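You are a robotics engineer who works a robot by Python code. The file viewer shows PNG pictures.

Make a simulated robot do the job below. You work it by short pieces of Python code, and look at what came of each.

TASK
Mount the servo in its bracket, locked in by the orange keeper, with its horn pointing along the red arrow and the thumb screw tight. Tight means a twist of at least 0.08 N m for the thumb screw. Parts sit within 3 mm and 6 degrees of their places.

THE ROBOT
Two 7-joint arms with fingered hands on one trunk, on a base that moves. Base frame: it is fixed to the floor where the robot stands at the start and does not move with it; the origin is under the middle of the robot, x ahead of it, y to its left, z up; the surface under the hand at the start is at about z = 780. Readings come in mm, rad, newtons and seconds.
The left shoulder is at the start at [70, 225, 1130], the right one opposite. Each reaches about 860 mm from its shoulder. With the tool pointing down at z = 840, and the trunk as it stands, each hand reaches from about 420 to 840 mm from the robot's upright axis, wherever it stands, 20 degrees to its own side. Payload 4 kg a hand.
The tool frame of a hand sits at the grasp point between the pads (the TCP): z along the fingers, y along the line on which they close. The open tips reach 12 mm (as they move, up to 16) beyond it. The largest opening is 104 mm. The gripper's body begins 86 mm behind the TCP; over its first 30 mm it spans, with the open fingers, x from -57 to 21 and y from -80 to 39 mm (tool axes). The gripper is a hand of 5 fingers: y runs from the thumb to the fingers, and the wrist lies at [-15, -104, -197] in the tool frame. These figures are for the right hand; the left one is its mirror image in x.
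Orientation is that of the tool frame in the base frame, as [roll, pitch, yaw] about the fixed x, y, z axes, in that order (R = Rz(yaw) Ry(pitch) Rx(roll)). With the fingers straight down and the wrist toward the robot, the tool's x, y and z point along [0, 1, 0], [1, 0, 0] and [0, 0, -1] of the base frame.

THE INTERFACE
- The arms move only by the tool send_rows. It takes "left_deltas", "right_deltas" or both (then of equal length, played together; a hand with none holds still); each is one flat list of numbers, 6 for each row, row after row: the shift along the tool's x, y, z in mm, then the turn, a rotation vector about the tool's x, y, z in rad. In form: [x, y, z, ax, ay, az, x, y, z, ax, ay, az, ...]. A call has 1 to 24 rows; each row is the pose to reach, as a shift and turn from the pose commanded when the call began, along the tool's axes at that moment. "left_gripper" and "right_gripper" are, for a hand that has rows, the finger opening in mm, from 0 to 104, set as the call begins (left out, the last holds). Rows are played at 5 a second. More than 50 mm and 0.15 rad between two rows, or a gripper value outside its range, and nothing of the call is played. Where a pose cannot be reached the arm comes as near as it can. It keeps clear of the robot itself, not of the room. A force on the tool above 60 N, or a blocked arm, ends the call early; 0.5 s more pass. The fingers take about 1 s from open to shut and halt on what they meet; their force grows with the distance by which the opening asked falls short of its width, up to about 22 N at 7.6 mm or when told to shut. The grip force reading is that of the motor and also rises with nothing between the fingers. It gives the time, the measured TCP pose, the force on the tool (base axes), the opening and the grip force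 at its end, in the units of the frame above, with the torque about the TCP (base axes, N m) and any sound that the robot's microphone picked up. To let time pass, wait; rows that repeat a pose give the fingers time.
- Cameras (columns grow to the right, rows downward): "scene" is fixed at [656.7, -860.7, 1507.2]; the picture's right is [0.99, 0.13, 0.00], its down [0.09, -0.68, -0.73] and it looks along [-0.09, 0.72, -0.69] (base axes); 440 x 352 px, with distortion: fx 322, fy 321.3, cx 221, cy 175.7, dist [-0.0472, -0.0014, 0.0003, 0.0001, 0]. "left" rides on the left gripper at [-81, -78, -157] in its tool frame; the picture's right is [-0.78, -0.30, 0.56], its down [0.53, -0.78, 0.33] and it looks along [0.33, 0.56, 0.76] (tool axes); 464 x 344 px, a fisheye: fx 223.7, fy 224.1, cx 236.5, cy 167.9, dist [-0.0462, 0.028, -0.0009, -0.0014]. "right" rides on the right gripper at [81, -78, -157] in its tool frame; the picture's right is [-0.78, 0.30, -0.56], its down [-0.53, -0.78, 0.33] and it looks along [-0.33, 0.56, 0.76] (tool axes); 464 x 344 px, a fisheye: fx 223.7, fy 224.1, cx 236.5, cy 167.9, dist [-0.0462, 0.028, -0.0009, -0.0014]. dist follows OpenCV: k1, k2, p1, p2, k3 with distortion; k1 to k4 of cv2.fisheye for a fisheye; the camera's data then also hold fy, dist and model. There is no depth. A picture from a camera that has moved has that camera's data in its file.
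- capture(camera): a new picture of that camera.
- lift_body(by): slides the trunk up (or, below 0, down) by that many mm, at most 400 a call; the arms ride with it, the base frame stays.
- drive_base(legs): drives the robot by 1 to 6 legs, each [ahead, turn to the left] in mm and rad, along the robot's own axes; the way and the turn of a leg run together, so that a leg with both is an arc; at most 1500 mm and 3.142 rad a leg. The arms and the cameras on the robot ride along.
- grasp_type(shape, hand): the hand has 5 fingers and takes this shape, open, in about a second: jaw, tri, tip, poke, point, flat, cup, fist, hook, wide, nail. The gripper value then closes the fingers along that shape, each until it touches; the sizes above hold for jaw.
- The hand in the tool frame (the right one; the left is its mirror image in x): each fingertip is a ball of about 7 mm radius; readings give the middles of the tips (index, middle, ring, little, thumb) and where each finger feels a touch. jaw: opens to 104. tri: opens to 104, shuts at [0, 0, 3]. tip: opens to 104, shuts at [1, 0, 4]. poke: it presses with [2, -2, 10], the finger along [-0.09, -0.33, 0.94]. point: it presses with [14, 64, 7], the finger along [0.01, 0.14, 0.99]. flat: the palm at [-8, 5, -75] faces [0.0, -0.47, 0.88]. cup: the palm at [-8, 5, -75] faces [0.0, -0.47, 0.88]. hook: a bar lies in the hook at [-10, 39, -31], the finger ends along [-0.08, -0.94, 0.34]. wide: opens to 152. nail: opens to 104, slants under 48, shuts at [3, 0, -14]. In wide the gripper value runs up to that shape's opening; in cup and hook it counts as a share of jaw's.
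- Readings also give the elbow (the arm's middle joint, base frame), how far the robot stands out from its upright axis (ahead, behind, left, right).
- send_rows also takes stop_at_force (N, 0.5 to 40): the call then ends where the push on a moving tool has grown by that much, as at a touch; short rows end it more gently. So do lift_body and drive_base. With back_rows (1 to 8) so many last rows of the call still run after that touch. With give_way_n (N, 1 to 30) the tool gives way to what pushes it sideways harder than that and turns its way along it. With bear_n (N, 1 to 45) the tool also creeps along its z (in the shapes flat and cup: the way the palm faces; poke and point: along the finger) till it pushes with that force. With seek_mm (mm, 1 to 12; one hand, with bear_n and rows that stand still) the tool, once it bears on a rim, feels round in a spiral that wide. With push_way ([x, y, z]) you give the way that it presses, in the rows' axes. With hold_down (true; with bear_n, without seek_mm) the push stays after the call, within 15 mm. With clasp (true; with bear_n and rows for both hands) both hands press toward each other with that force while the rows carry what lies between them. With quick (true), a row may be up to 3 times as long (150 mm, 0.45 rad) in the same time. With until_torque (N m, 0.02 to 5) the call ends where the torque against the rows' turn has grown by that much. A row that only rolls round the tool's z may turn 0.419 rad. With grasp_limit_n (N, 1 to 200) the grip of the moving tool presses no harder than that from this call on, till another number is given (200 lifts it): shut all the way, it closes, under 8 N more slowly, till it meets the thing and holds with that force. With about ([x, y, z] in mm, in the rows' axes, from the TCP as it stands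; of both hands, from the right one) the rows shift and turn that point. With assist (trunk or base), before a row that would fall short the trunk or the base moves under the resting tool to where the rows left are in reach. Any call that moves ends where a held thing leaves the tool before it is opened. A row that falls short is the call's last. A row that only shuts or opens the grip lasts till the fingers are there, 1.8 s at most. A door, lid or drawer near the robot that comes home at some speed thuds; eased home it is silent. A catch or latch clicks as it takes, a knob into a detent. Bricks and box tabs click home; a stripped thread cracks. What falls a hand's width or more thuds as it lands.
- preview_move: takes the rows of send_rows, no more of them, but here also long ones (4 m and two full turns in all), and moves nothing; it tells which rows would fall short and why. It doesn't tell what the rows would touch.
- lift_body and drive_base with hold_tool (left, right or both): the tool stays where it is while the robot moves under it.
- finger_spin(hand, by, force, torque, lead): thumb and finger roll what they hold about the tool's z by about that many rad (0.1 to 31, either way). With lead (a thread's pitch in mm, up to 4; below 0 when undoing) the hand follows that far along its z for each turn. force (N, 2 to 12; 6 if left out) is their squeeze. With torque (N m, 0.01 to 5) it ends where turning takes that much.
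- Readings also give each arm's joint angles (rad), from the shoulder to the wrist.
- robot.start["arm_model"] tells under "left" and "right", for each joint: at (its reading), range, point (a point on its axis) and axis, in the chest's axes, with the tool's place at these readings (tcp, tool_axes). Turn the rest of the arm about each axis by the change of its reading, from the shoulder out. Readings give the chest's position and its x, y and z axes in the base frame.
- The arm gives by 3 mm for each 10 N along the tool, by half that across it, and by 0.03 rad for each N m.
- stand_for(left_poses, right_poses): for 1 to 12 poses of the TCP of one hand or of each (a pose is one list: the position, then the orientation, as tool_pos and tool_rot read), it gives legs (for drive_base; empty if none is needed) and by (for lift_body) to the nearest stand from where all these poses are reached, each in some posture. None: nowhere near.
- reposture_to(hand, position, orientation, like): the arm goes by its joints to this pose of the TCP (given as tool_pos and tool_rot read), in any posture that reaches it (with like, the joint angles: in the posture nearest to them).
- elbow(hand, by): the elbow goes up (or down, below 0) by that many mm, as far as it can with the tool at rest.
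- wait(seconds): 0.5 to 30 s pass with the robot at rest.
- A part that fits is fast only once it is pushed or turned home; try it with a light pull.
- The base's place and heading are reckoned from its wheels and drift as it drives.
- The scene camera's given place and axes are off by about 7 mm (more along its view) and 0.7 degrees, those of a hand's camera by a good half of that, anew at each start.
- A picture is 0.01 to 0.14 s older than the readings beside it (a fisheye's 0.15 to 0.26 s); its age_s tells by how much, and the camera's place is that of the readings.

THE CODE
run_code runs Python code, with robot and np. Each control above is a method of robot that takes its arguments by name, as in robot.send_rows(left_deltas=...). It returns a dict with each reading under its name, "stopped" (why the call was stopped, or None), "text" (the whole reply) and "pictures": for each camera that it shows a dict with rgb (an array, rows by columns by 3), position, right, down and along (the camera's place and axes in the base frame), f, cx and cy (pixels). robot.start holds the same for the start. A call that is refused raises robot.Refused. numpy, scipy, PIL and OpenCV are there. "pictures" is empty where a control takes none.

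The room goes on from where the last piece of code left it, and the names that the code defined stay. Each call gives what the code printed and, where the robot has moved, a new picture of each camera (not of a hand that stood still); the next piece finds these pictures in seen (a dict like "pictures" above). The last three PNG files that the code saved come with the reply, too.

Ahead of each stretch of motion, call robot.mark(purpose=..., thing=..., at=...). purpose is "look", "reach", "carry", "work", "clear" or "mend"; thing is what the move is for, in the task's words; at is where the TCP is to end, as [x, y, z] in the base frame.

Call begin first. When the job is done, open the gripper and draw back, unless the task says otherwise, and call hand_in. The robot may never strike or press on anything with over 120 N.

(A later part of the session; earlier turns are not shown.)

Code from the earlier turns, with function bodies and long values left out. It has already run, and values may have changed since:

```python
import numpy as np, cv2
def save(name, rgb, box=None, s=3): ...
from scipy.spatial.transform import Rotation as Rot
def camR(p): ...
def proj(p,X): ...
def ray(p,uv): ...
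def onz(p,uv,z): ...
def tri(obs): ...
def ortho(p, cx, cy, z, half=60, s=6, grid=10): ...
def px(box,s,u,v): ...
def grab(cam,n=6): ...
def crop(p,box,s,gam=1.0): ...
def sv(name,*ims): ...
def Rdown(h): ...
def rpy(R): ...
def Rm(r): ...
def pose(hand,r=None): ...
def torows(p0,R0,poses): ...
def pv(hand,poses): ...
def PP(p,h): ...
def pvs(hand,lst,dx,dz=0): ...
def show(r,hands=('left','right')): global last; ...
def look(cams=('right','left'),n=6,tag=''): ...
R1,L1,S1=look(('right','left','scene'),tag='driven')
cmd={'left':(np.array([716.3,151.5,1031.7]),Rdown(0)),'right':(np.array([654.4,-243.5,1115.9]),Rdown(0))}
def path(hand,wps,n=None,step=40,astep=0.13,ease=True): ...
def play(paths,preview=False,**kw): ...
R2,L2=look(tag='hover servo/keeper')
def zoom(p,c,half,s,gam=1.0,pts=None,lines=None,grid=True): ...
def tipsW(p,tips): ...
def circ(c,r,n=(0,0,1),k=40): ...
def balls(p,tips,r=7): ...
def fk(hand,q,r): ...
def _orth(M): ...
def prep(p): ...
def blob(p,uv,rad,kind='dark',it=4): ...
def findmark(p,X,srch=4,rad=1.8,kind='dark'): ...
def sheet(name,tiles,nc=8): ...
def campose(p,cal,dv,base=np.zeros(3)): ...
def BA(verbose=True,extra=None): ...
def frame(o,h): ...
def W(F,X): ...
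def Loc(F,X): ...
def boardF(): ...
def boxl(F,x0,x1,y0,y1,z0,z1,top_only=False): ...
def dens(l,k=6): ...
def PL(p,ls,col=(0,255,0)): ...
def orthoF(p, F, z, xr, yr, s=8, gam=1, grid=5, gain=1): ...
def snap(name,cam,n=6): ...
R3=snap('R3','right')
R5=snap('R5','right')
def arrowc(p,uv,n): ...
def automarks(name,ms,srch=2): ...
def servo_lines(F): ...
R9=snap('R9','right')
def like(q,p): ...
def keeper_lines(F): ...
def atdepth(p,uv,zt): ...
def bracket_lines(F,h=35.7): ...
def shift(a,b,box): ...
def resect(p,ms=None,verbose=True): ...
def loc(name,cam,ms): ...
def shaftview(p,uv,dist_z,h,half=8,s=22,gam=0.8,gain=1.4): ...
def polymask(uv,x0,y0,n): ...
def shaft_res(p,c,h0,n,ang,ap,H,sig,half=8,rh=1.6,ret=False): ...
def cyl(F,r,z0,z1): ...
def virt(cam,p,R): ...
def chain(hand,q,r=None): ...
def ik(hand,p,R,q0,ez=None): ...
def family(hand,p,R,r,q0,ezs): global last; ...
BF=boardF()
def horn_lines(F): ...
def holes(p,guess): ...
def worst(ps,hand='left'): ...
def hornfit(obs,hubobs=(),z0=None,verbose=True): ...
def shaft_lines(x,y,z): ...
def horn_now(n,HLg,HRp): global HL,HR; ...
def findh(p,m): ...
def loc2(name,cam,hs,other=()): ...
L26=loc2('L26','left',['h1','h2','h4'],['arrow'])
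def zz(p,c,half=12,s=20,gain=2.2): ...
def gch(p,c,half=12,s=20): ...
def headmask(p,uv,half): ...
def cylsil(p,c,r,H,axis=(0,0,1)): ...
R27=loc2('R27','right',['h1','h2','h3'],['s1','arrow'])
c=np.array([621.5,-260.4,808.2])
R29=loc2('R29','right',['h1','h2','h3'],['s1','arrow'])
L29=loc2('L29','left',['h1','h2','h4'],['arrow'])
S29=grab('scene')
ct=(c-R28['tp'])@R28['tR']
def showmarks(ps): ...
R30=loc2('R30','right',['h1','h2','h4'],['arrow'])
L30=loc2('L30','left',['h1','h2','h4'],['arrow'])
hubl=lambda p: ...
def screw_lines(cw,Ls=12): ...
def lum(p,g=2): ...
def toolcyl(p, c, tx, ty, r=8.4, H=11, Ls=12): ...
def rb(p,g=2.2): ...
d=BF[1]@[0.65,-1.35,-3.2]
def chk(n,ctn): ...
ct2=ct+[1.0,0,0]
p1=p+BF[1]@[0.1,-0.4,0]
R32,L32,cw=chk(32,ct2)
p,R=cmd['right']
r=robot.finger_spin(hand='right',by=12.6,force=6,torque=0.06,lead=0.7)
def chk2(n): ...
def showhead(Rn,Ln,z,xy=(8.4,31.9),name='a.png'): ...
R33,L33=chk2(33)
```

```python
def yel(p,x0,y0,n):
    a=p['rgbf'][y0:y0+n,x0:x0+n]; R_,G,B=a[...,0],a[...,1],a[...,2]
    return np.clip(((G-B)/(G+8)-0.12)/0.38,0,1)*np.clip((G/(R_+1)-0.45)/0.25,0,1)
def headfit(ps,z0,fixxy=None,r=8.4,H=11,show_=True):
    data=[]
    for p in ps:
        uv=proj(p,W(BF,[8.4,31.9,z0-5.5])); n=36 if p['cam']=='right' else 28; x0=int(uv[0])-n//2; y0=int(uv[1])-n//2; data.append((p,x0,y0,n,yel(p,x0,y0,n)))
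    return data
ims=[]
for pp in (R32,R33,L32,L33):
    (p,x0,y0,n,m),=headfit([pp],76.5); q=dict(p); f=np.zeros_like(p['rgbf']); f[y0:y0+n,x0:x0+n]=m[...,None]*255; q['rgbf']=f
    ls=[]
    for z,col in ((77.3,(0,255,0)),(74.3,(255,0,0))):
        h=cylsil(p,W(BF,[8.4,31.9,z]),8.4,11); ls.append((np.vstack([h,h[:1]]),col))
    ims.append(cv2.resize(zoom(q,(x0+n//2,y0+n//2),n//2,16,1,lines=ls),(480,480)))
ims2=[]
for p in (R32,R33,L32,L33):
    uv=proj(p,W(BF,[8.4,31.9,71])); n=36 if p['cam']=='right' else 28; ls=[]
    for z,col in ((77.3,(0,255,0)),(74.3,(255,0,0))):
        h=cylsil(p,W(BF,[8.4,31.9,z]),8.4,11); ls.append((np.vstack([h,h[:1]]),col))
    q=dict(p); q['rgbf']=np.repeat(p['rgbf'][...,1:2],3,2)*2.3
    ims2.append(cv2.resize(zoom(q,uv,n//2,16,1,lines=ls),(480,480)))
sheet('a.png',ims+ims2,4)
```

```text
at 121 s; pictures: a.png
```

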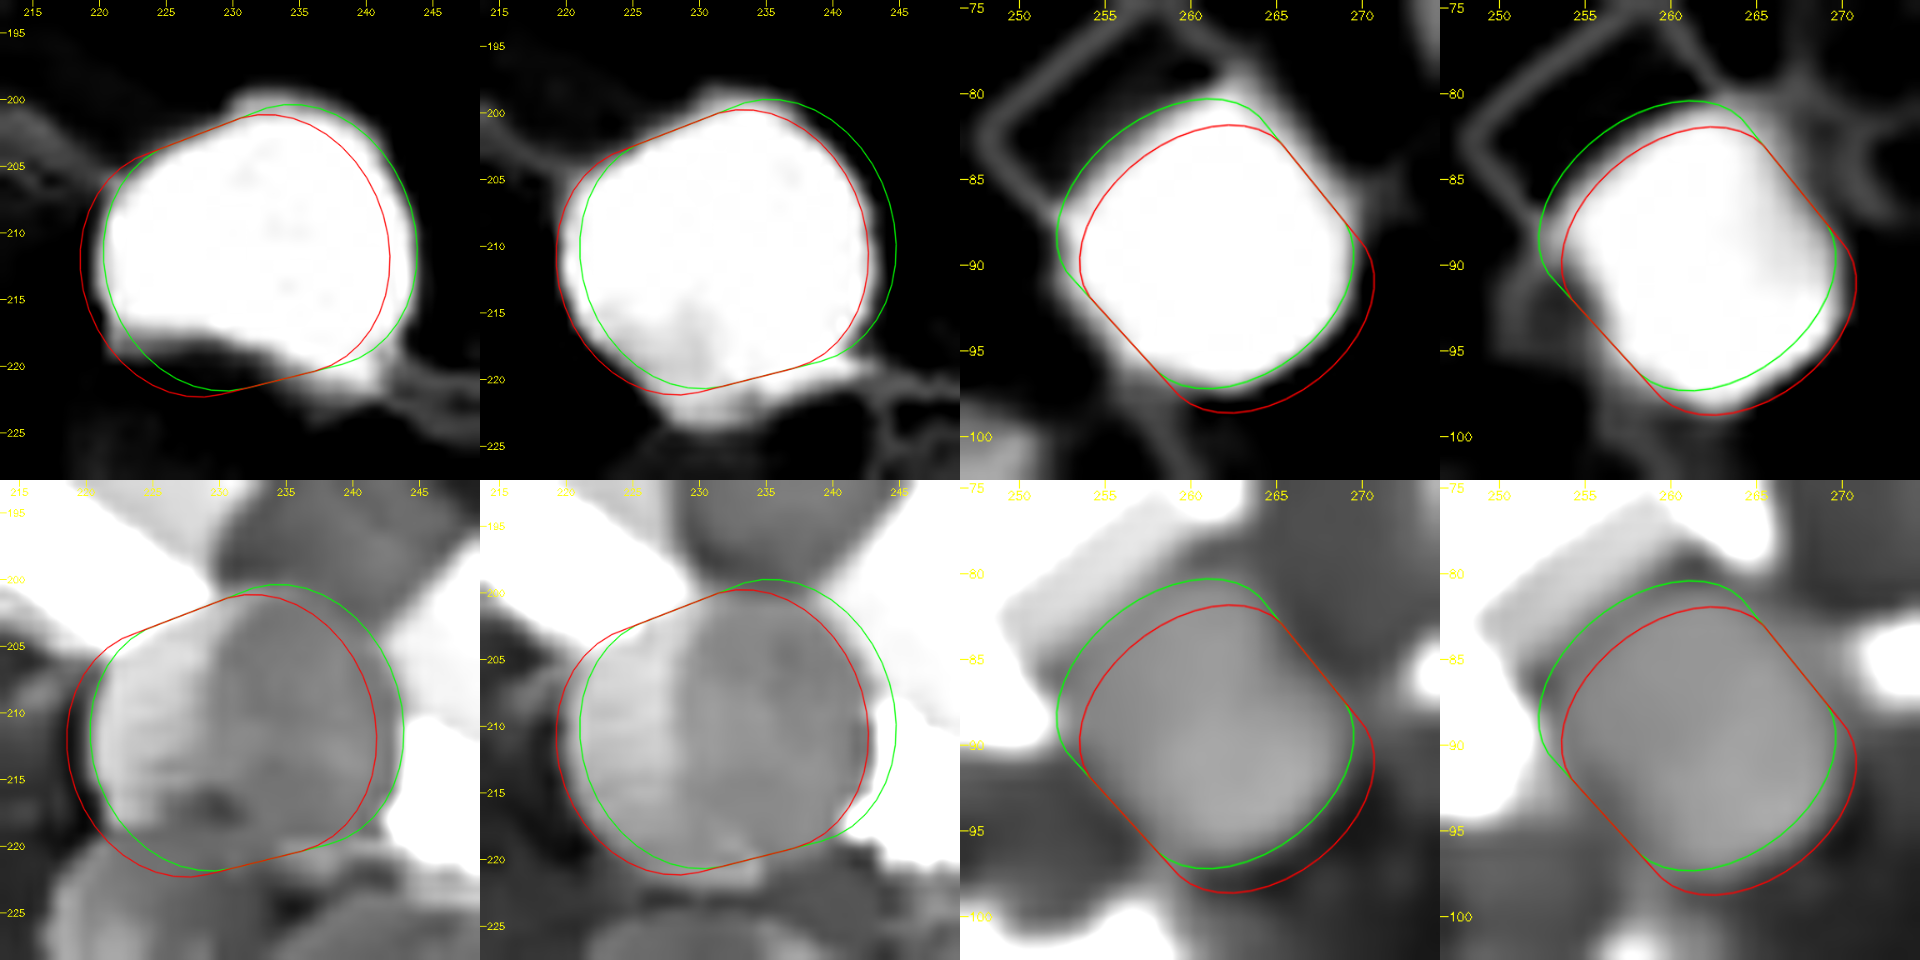

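```python
p,R=cmd['right']
r=play({'right':[(p+BF[1]@[0.2,1.3,0],R)]})
r=robot.finger_spin(hand='right',by=21,force=6,torque=0.06,lead=0.8); show(r,('right',)); print(r['text'].split('chest axes')[1],r['right_fingertips'])
cmd['right']=pose('right')
R34,L34=chk2(34)
def heights(ps,zs,name='a.png'):
    ims=[]
    for p in ps:
        uv=proj(p,W(BF,[8.4,31.9,zs[0]-6])); n=44 if p['cam']=='right' else 32; ls=[]
        for z,col in zip(zs,((0,255,0),(0,128,255))):
            h=cylsil(p,W(BF,[8.4,31.9,z]),8.4,11); ls.append((np.vstack([h,h[:1]]),col))
        ims.append(cv2.resize(zoom(p,uv,n//2,16,0.75,lines=ls),(560,560)))
    ims.append(orthoF(ps[0],BF,55,(-42,20),(5,60),9,0.8))
    sv(name,*ims)
heights((R34,L34),(73.4,70.4))
```

```text
t 121.5 stopped: None
right [691.3, -39.5, 864.4] head 9.8 z [ 0.001 -0.003 -1.   ] F [-0.5, -0.5, -0.1] T [0.01, -0.01, 0.0] w 24.1 gf 0.1
   meas-cmd [-0.5 -1.   0.5] [ 0.0004 -0.0022  0.    ]
t 179.8 stopped: the twist at the wrist rose to the torque asked for
right [690.5, -38.9, 860.8] head 40.5 z [ 0.     0.015 -1.   ] F [-0.1, -0.4, 0.2] T [0.02, 0.0, 0.01] w 25.6 gf 0.0
: [[1.0, -0.0008, -0.0002], [0.0008, 1.0, 0.0], [0.0002, 0.0, 1.0]]
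stops so far: 1
fingers rolled: 7.016
strokes: 12
stopped: the twist at the wrist rose to the torque asked for [[0.2, 19.9, 3.9], [-9.8, -4.4, -47.9], [-25.8, -6.8, -55.6], [-36.0, -7.5, -61.4], [0.2, -19.7, 3.3]]
R34 dv [-0.4  0.2 -1.2] cost 3.5 tcp in board [ 8.  31.8 70.5]
L34 dv [-0.9 -0.3 -0. ] cost 1.1 tcp in board [ 79.8 153.2  90.4]
at 180 s; pictures: scene, right, a.png
```

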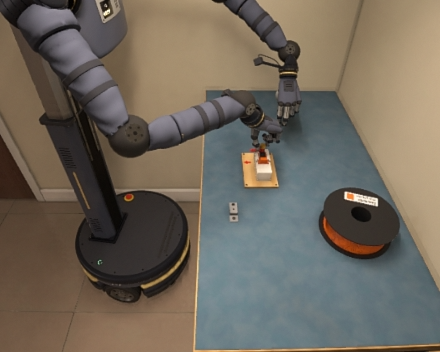

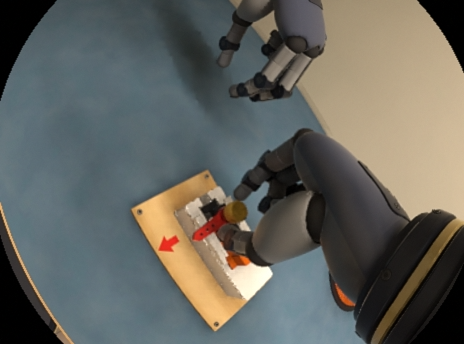

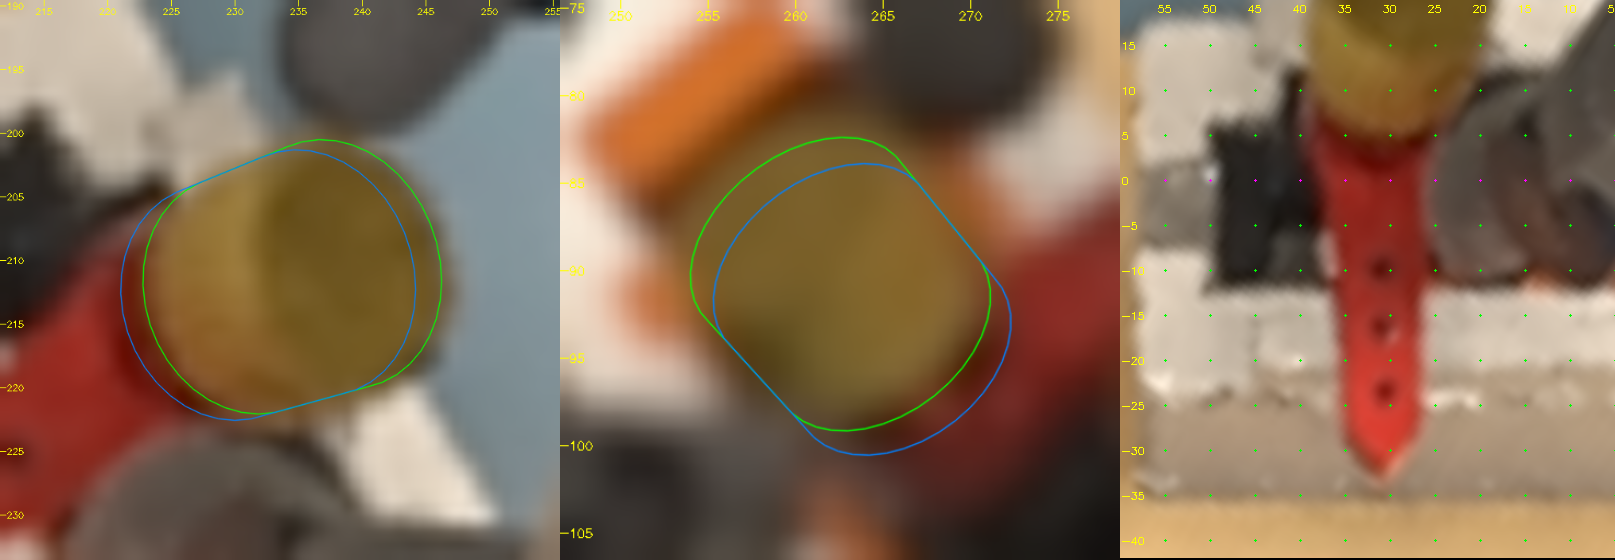

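```python
hR=blob(R29,(215.3,218),3.2); hL=blob(L29,(273,28.2),1.8); hR30=blob(R30,(284,335),1.5)
X,e=tri([(R29,hR),(L29,hL)]); print('stand hole',X,e)
for p,u in ((R29,hR),(L29,hL)):
    v=ray(p,u)[0]; t=((np.array([621.5,-260.4])-p['position'][:2])@v[:2])/(v[:2]@v[:2]); print(p['position']+t*v)
zb=X[2]
blk=frame([621.55,-260.3,0],8)
ims=[]
for p in (R3,R2,R9,R5,R27,L26):
    uv=proj(p,[621.5,-260.4,797]); sc=p['f']/np.linalg.norm(c-p['position'])
    ls=PL(p,cyl(frame([621.5,-260.4,808.2],0),8.4,-11,0))+PL(p,boxl(blk,-11,11,-14,14,0,zb,True),(255,0,0))
    ims.append(cv2.resize(zoom(p,uv,int(22*sc)+1,20,0.8,lines=ls),(480,480),interpolation=cv2.INTER_AREA))
sheet('e.png',ims,3)
S34=grab('scene'); like(S34,S1)
sv('b.png',zoom(L29,(267,20),12,24,0.8),zoom(L30,(261,88),12,24,0.6),zoom(S29,proj(S29,[622,-260,822]),9,32,0.8))
```

```text
stand hole [ 621.74457917 -261.12806322  793.22014024] [array([-0.02,  0.01]), array([-0.01, -0.  ])]
[ 621.2431026  -260.7249175   794.35125969]
[ 621.78413409 -260.4240111   793.60629674]
at 180 s; pictures: e.png, b.png
```

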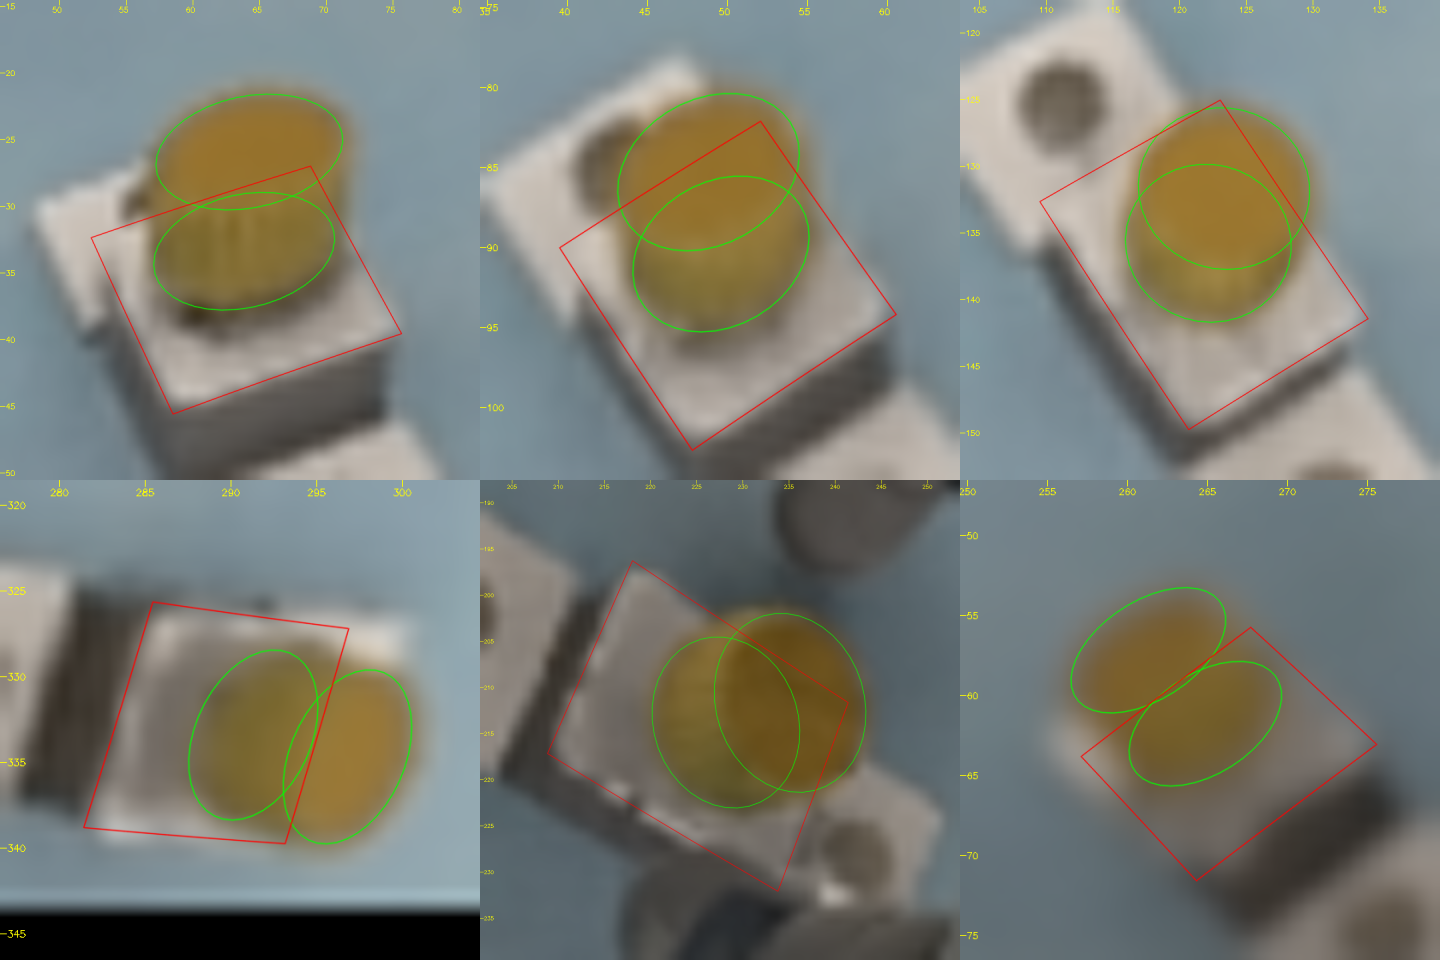

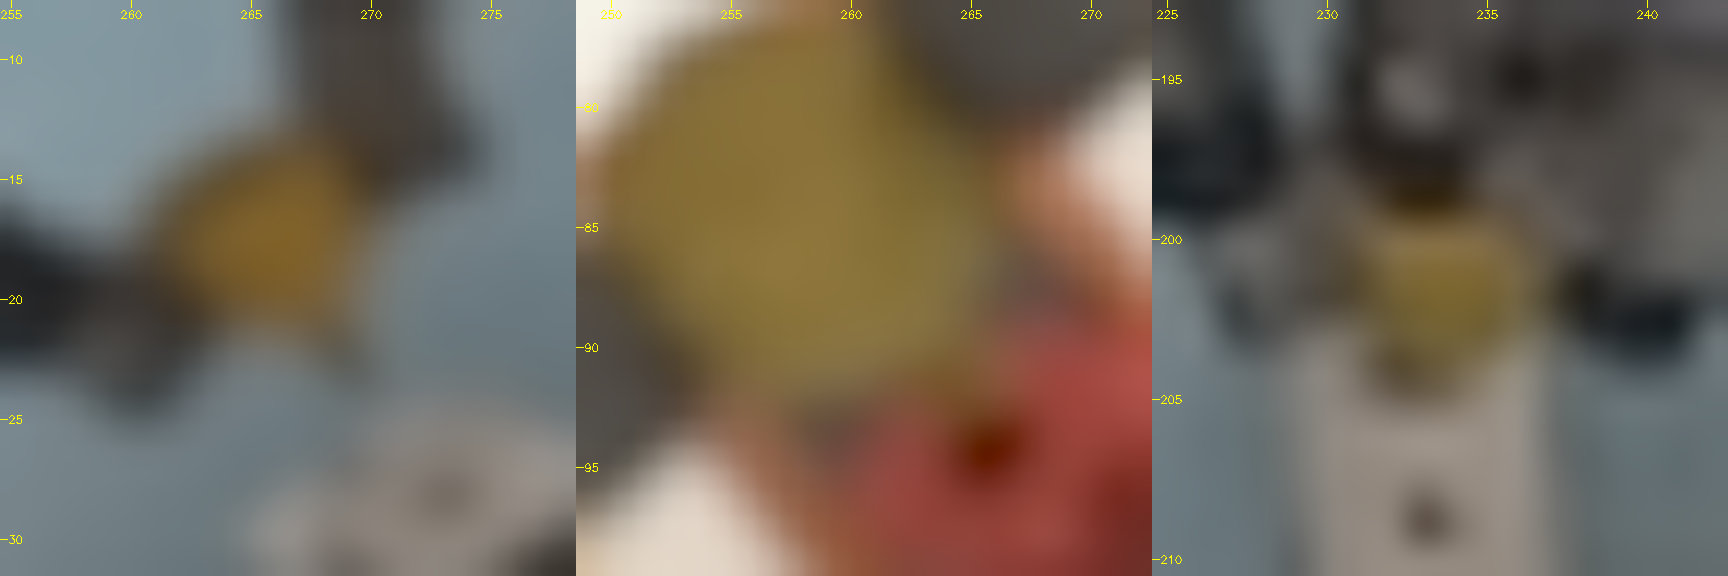

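```python
cmd['right']=(R34['tp'].copy(),cmd['right'][1]); Rn=Rdown(40.5); g=W(BF,[8.4,31.9,72])-Rn@[0.3,-0.3,0]
robot.mark(purpose='work',thing='thumb screw',at=[float(x) for x in g])
r=play({'right':[(g,Rn)]})
r=play({'right':[(g,Rn)]*3},right_gripper=0,grasp_limit_n=18); print(r['right_fingertips'],r.get('right_touch'))
if r['right_gripper_force']>12 and np.linalg.norm(r['right_contact_force'])<5:
    ps=[(g,Rdown(40.5-2.0*i)) for i in range(1,25)]
    r=play({'right':ps},until_torque=0.12); print(r['right_fingertips'],r.get('right_touch'),r['text'].split('chest axes')[1],[l for l in r['text'].split('\n') if 'sound' in l or 'crack' in l])
R35,L35=chk2(35); heights((R35,L35),(74.4,72.4))
```

```text
t 180.6 stopped: None
right [691.6, -38.3, 864.1] head 40.6 z [ 0.002 -0.003 -1.   ] F [-0.4, 0.6, 0.4] T [0.0, -0.03, -0.02] w 25.6 gf 0.0
   meas-cmd [0.5 0.1 2.1] [-0.0027 -0.0015  0.0023]
t 182.5 stopped: None
right [682.1, -34.9, 862.6] head 40.8 z [-0.01  -0.002 -1.   ] F [-14.7, 6.6, 0.2] T [-0.08, 0.0, 0.02] w 10.1 gf 18.1
   meas-cmd [-9.   3.5  0.6] [-0.0018  0.0098  0.0054]
[[4.3, -0.5, -0.9], [-7.9, -2.9, -57.6], [-25.4, -6.3, -63.6], [-36.1, -7.1, -70.5], [-5.3, -6.5, 1.0]] [[-1.4, 2.2, 1.0], None, None, None, [-3.8, -2.3, 0.5]]
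R35 dv [-0.6 -1.8 -5.4] cost 113.2 tcp in board [-0.1 34.5 67.2]
L35 dv [ 0.2 -0.2  0.1] cost 0.3 tcp in board [ 78.1 152.9  91.4]
at 183 s; pictures: scene, right, a.png
```

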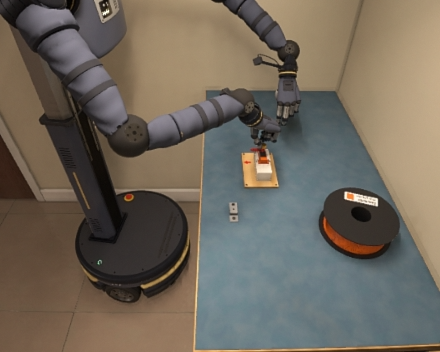

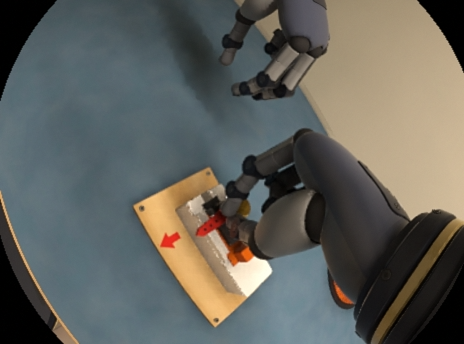

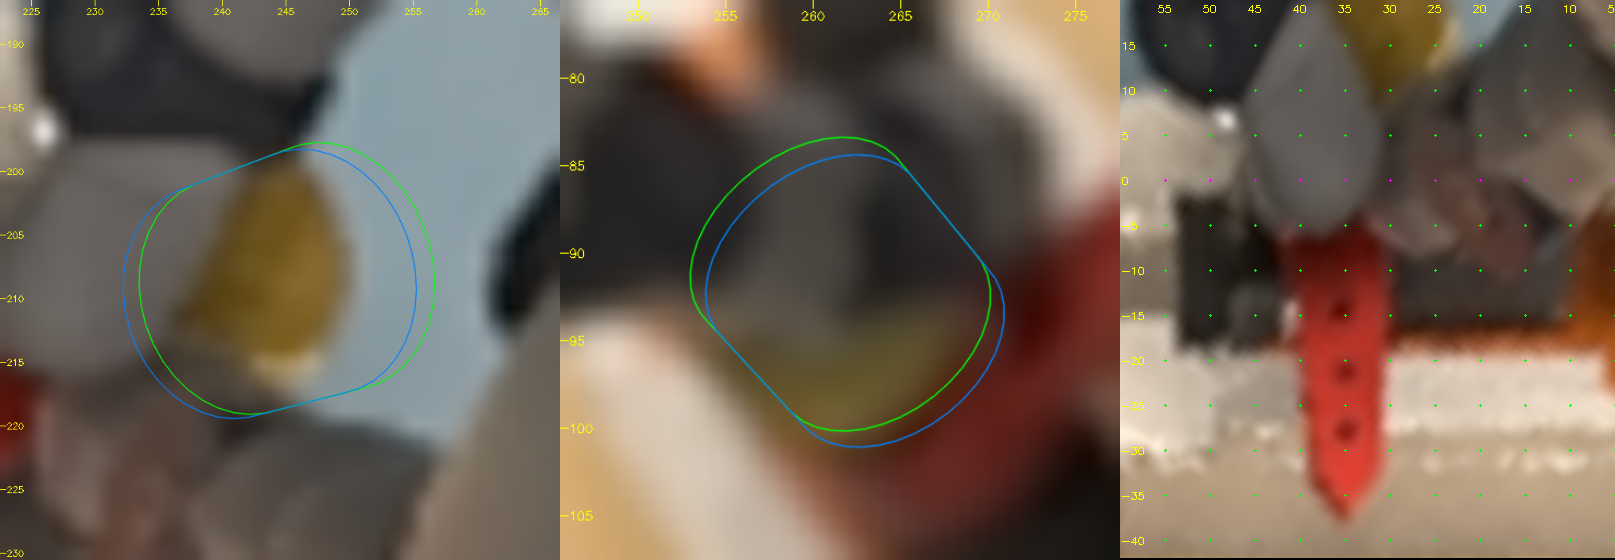

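```python
p,R=cmd['right']; d=np.array([-9.,3.5,0])
robot.mark(purpose='mend',thing='thumb screw',at=[float(x) for x in p])
r=play({'right':[(p+d*0.9,R),(p+d*1.1,R)]})
r=play({'right':[cmd['right']]*2},right_gripper=32); print(r['right_fingertips'],r.get('right_touch'))
R36,L36=chk2(36); heights((R36,L36),(74.4,72.4))
```

```text
t 183.4 stopped: None
right [680.0, -34.5, 863.9] head 40.6 z [-0.001 -0.002 -1.   ] F [-4.7, 0.6, 0.4] T [0.02, 0.04, 0.01] w 1.6 gf 7.2
   meas-cmd [-1.2  0.   1.9] [-0.0024  0.0013  0.0023]
t 185.1 stopped: None
right [680.4, -34.6, 863.8] head 40.5 z [ 0.001 -0.005 -1.   ] F [0.3, -0.3, 0.2] T [-0.03, 0.0, -0.01] w 34.8 gf 0.1
   meas-cmd [-0.8 -0.1  1.8] [-0.0055 -0.0013  0.0003]
[[0.3, 24.4, 4.2], [-8.3, -2.5, -48.3], [-24.7, -7.1, -56.0], [-36.1, -8.2, -62.5], [-0.2, -24.5, 3.1]] None
R36 dv [ 0.1  0.2 -1.3] cost 2.6 tcp in board [-1.4 37.2 72.9]
L36 dv [-0.1 -0.3  0.3] cost 0.3 tcp in board [ 80.  152.9  90.1]
at 185 s; pictures: scene, right, a.png
```

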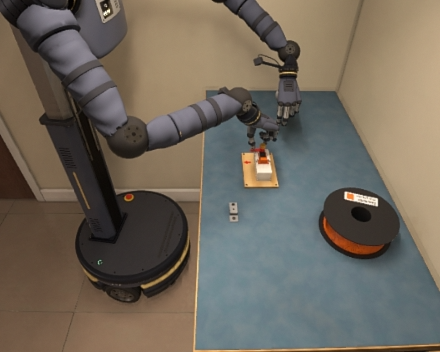

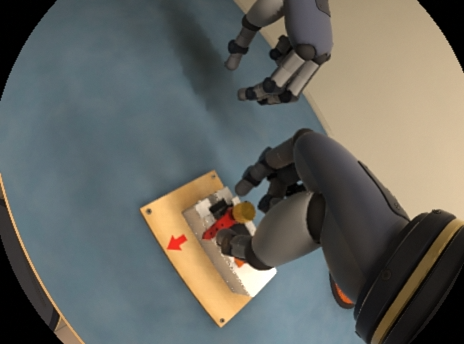

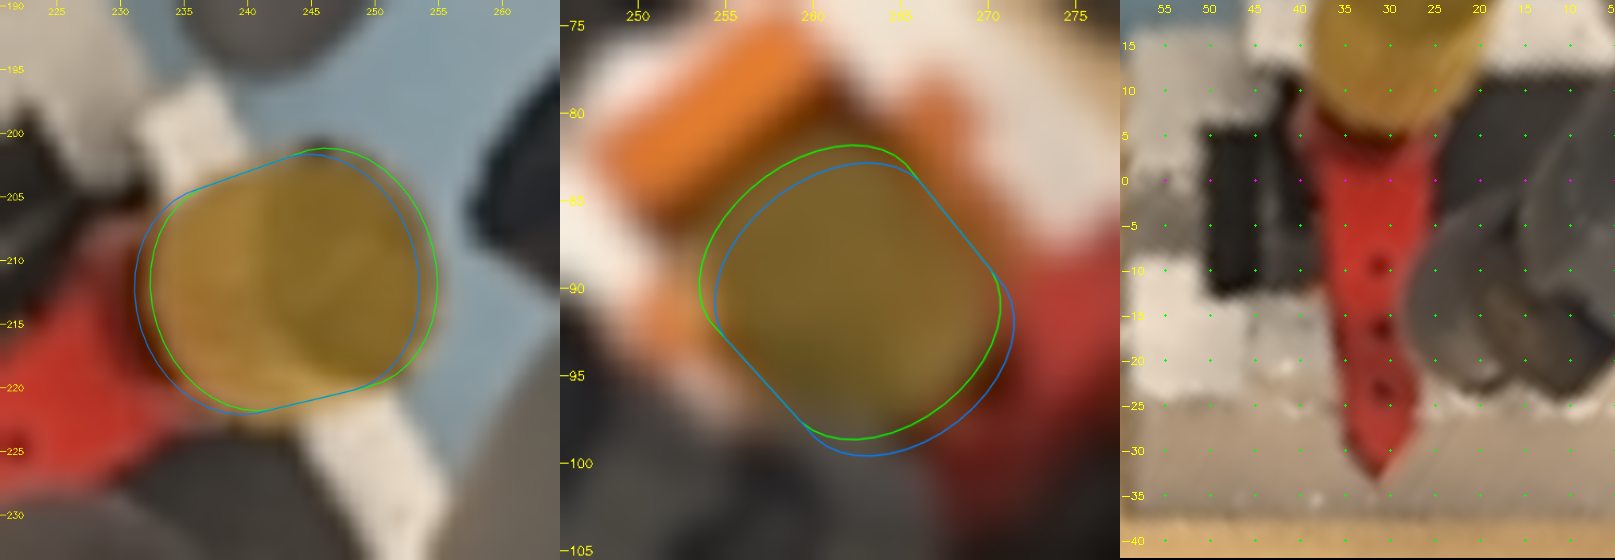

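```python
cmd['right']=(R36['tp'].copy(),cmd['right'][1]); Rn=Rdown(40.5); g=W(BF,[8.4,31.9,71.5])-Rn@[0.2,0.3,0]
robot.mark(purpose='mend',thing='thumb screw',at=[float(x) for x in g])
r=play({'right':[(cmd['right'][0]*0.6+g*0.4+[0,0,10],Rn),(g+[0,0,18],Rn)]})
r=robot.grasp_type(shape='tri',hand='right')
r=play({'right':[(g+[0,0,d],Rn) for d in (16,12,7,2.5,0)]},right_gripper=26); print(r['right_fingertips'],r.get('right_touch'))
R37,L37=chk2(37); print('head top in tool',((W(BF,[8.4,31.9,74.4])-R37['tp'])@R37['tR']).round(2))
sv('a.png',zoom(R37,(235,212),35,13,0.75,lines=PL(R37,cyl(frame(W(BF,[8.4,31.9,74.4]),0),8.4,-11,0))+[(b_,(255,255,0)) for b_ in balls(R37,R37['tips'][[0,1,4]])]))
```

```text
t 185.9 stopped: None
right [693.7, -38.4, 880.6] head 40.5 z [ 0.001 -0.005 -1.   ] F [-0.2, -0.2, -0.3] T [-0.01, 0.0, -0.03] w 33.9 gf 0.0
   meas-cmd [3.1 0.3 1.1] [-0.0047 -0.0006  0.0003]
t 188.3 stopped: None
right [693.0, -38.0, 863.3] head 40.6 z [ 0.002 -0.003 -1.   ] F [0.3, 1.4, 0.4] T [0.02, -0.01, 0.0] w 28.2 gf 2.9
   meas-cmd [2.4 0.7 1.8] [-0.0034 -0.0022  0.0023]
[[8.0, 19.9, 3.5], [-8.7, 19.4, 5.2], [-24.7, -7.1, -56.0], [-36.1, -8.2, -62.5], [0.6, -22.7, 2.0]] None
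R37 dv [-0.7  0.6 -1.1] cost 4.1 tcp in board [ 9.8 32.3 72. ]
L37 dv [-0.2 -0.3  0.1] cost 0.7 tcp in board [ 80.  152.8  89.8]
head top in tool [ 0.41 -1.4  -2.42]
at 188 s; pictures: scene, right, a.png
```

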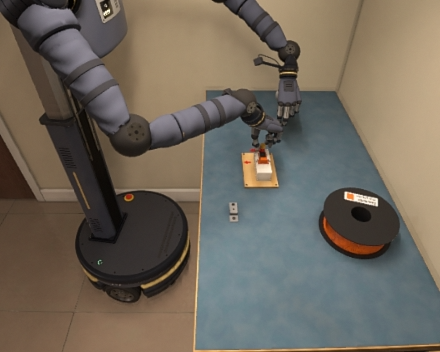

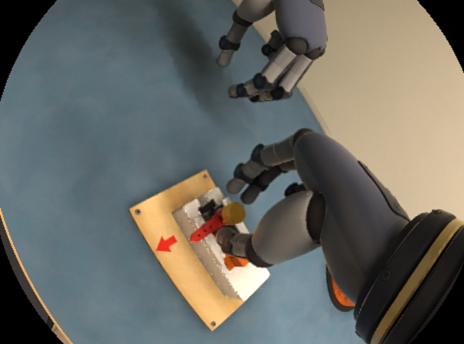

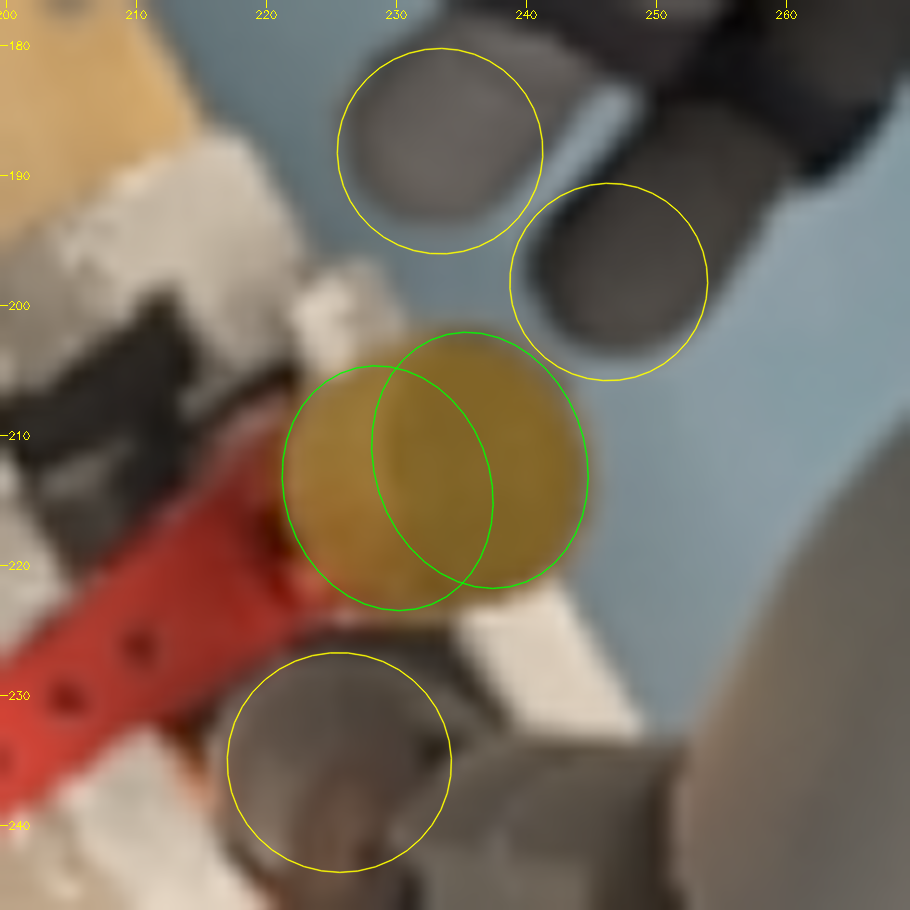

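```python
p,R=cmd['right']; g=p+R@[0.2,-1.4,0]
robot.mark(purpose='work',thing='thumb screw',at=[float(x) for x in g])
r=play({'right':[(g,R)]*5},right_gripper=0,grasp_limit_n=14); print(r['right_fingertips'],r.get('right_touch'),r.get('right_mean force'))
R38,L38=chk2(38); print('head top in tool',((W(BF,[8.4,31.9,74.4])-R38['tp'])@R38['tR']).round(2))
sv('a.png',zoom(R38,(225,215),35,13,0.75))
```

```text
t 189.8 stopped: None
right [688.9, -39.7, 863.7] head 40.6 z [ 0.002 -0.003 -1.   ] F [0.3, 0.3, 0.3] T [0.0, -0.02, 0.0] w 11.9 gf 10.2
   meas-cmd [-0.5 -0.2  2.2] [-0.0034 -0.0022  0.0023]
[[9.4, 11.6, 5.2], [-8.8, 9.7, 4.0], [-24.3, -7.1, -59.6], [-36.3, -8.0, -66.5], [0.1, -14.0, 1.6]] [[4.9, 8.0, 3.9], [-4.4, 7.3, 3.0], None, None, [1.2, -7.8, 2.0]] [0.56, 0.1, 0.28]
R38 dv [ 0.9  0.4 -2.4] cost 6.3 tcp in board [ 7.4 30.8 70.9]
L38 dv [-0.2 -0.3  0.4] cost 0.5 tcp in board [ 80.1 152.8  90.1]
head top in tool [ 0.34  1.4  -3.49]
at 190 s; pictures: scene, right, a.png
```

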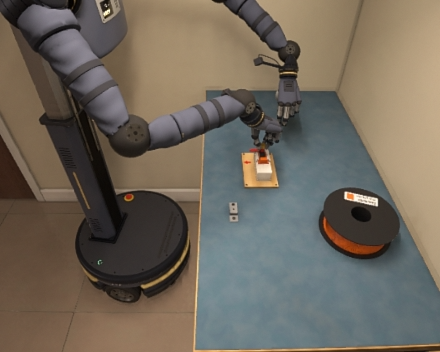

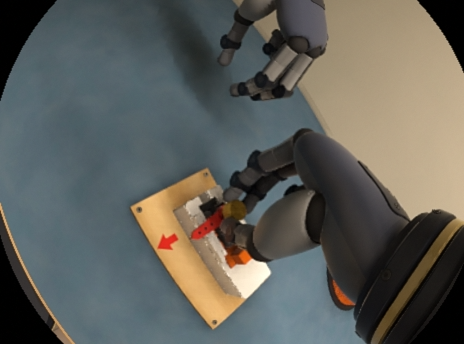

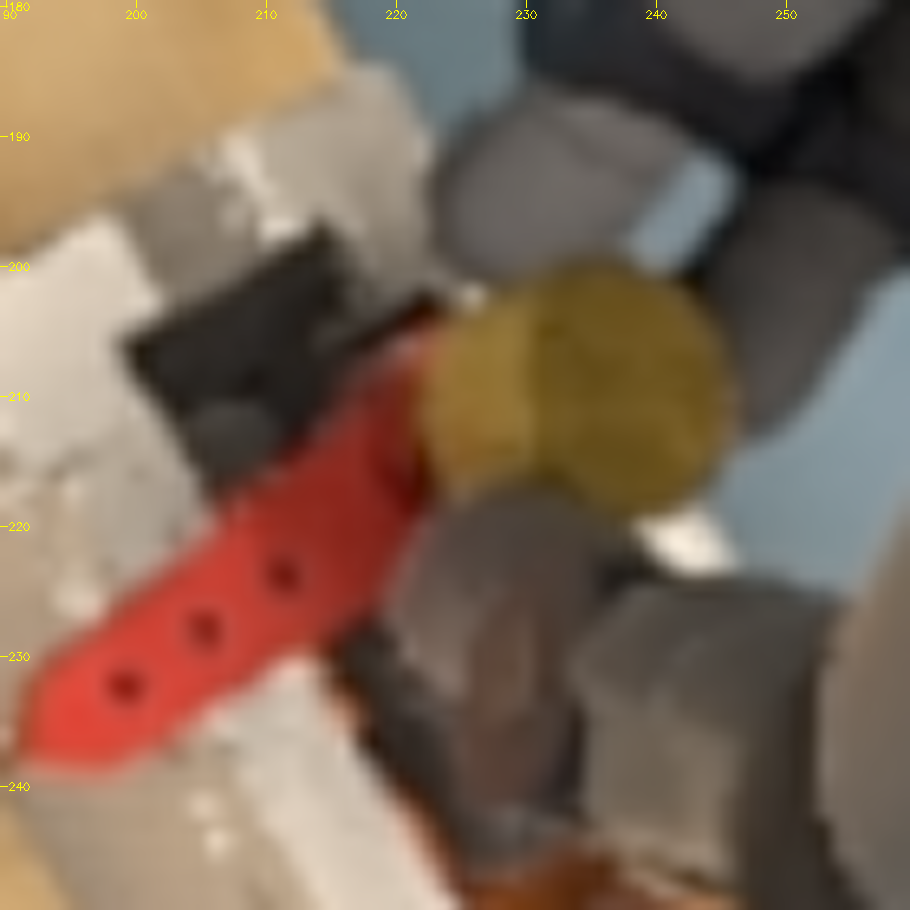

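```python
def twist(deg,n,tq):
    p,R=cmd['right']; piv=p+R@[0.3,1.0,0]; ps=[]
    for i in range(1,n+1):
        Z=Rot.from_rotvec([0,0,-np.radians(deg*i/n)]).as_matrix(); ps.append((piv+Z@(p-piv),Z@R))
    r=play({'right':ps},until_torque=tq); print(r['right_fingertips'],r.get('right_touch'),[l for l in r['text'].split('\n') if 'sound' in l or 'crack' in l or 'heard' in l]); return r
r=twist(24,12,0.11)
R39,L39=chk2(39)
sv('a.png',zoom(R39,(225,215),35,13,0.75),orthoF(R38,BF,55,(-42,20),(5,60),9,0.8),orthoF(R39,BF,55,(-42,20),(5,60),9,0.8))
```

```text
t 193.1 stopped: None
right [688.8, -39.4, 863.2] head 16.7 z [-0.001 -0.002 -1.   ] F [1.4, 0.5, 0.3] T [0.01, -0.04, 0.08] w 11.3 gf 14.0
   meas-cmd [-0.3 -0.3  1.7] [-0.0024  0.001   0.0032]
[[8.9, 10.6, 2.7], [-10.3, 11.0, 3.9], [-25.0, -4.7, -64.8], [-37.7, -6.8, -71.2], [-2.1, -11.1, 2.5]] [[6.4, 8.5, 3.0], [-6.1, 8.2, 4.7], None, None, [-1.0, -6.4, 2.2]] []
R39 dv [ 0.8  0.1 -2.4] cost 6.7 tcp in board [ 7.7 31.3 70.9]
L39 dv [-0.3 -0.3  0.2] cost 0.7 tcp in board [ 80.1 152.8  89.9]
at 193 s; pictures: scene, right, a.png
```

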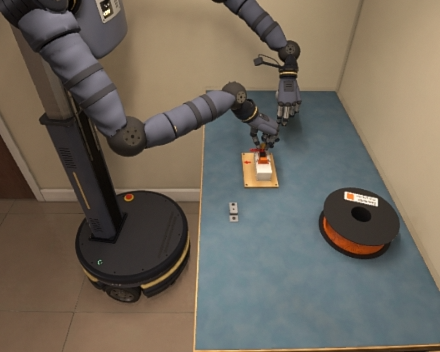

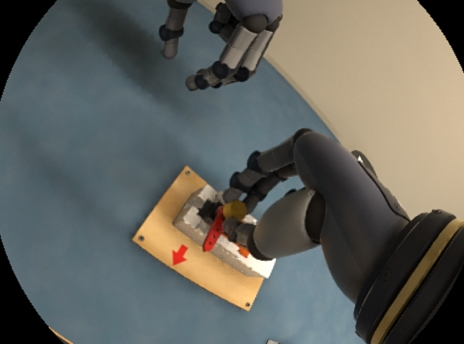

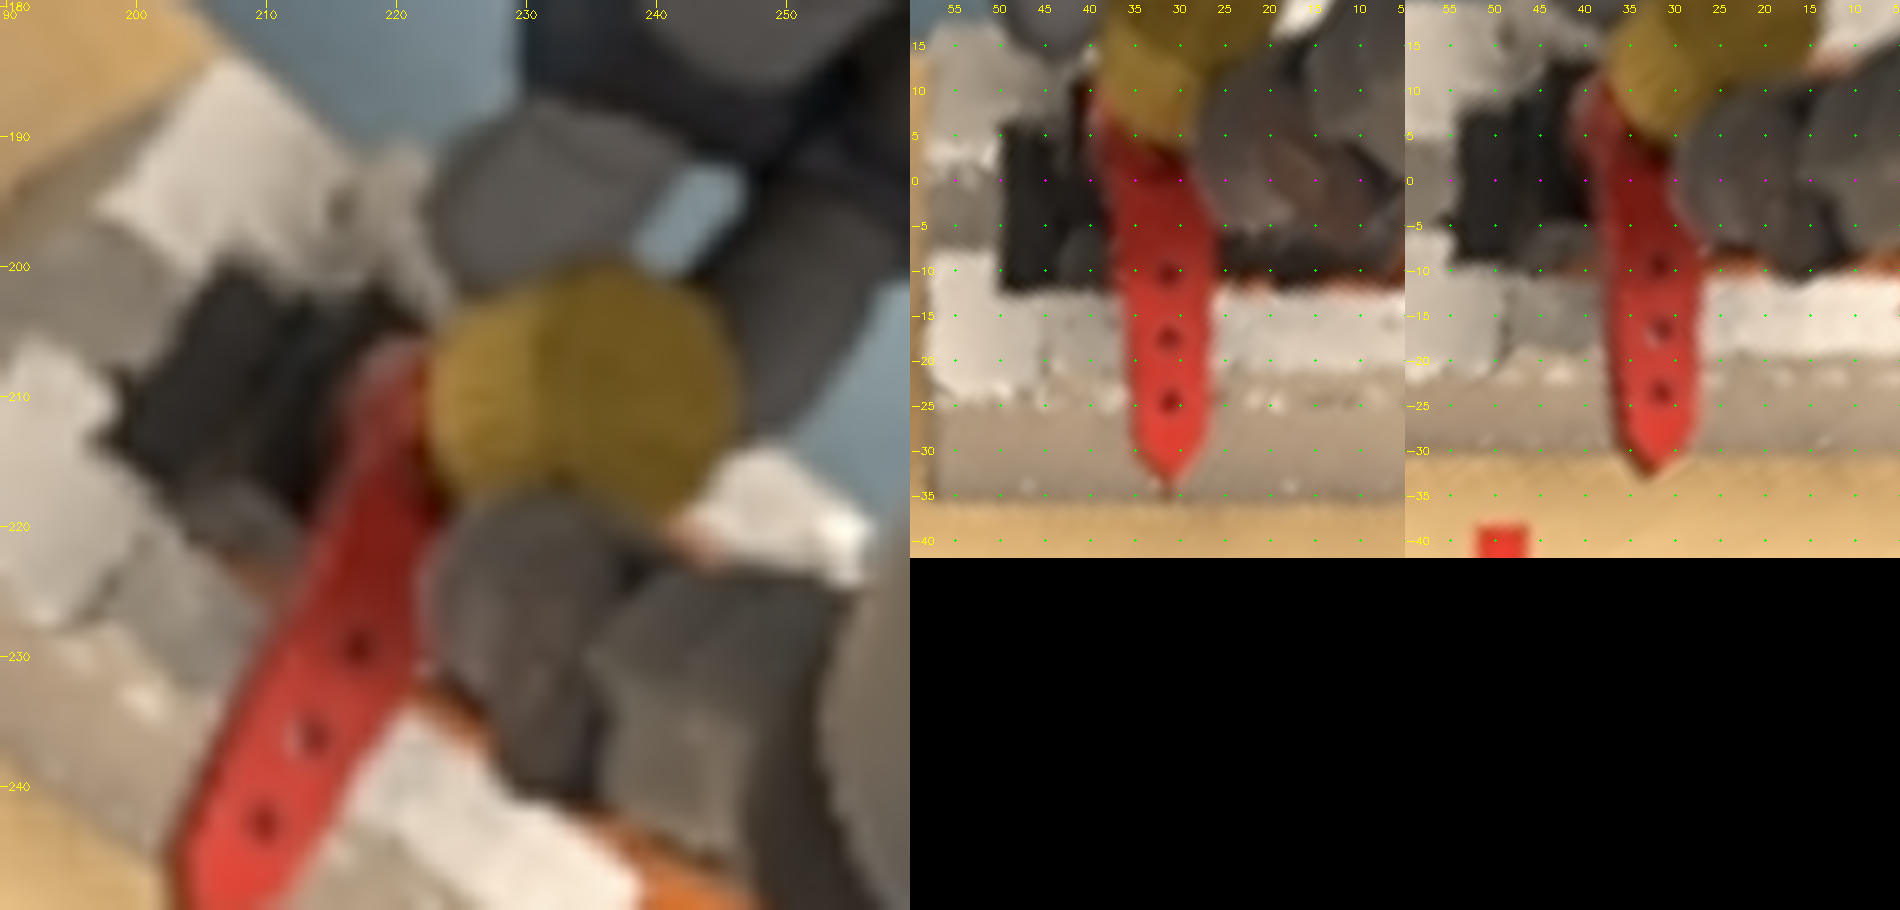

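```python
r=twist(20,10,0.06)
R40,L40=chk2(40)
sv('a.png',zoom(R40,(225,215),35,13,0.75),orthoF(R40,BF,55,(-42,20),(5,60),9,0.8))
```

```text
t 196.0 stopped: stopped in row 8 (right hand): the torque grew by the amount asked; the commanded pose is now the measured one
right [691.0, -38.7, 861.6] head 4.1 z [ 0.001 -0.001 -1.   ] F [-1.0, 0.0, 1.2] T [0.04, -0.01, 0.17] w 11.7 gf 13.9
   meas-cmd [0. 0. 0.] [0. 0. 0.]
[[8.3, 11.6, 3.2], [-10.5, 10.2, 2.7], [-25.0, -4.7, -64.8], [-37.7, -6.8, -71.2], [-1.5, -12.5, 2.2]] [[5.7, 8.0, 2.7], [-5.9, 6.5, 2.9], None, None, [-0.7, -7.9, 1.2]] []
R40 dv [-0.5  0.3 -0.6] cost 1.8 tcp in board [ 8.4 31.7 70.9]
L40 dv [-0.3 -0.2  0.2] cost 0.4 tcp in board [ 79.8 153.   90.1]
at 196 s; pictures: scene, right, a.png
```

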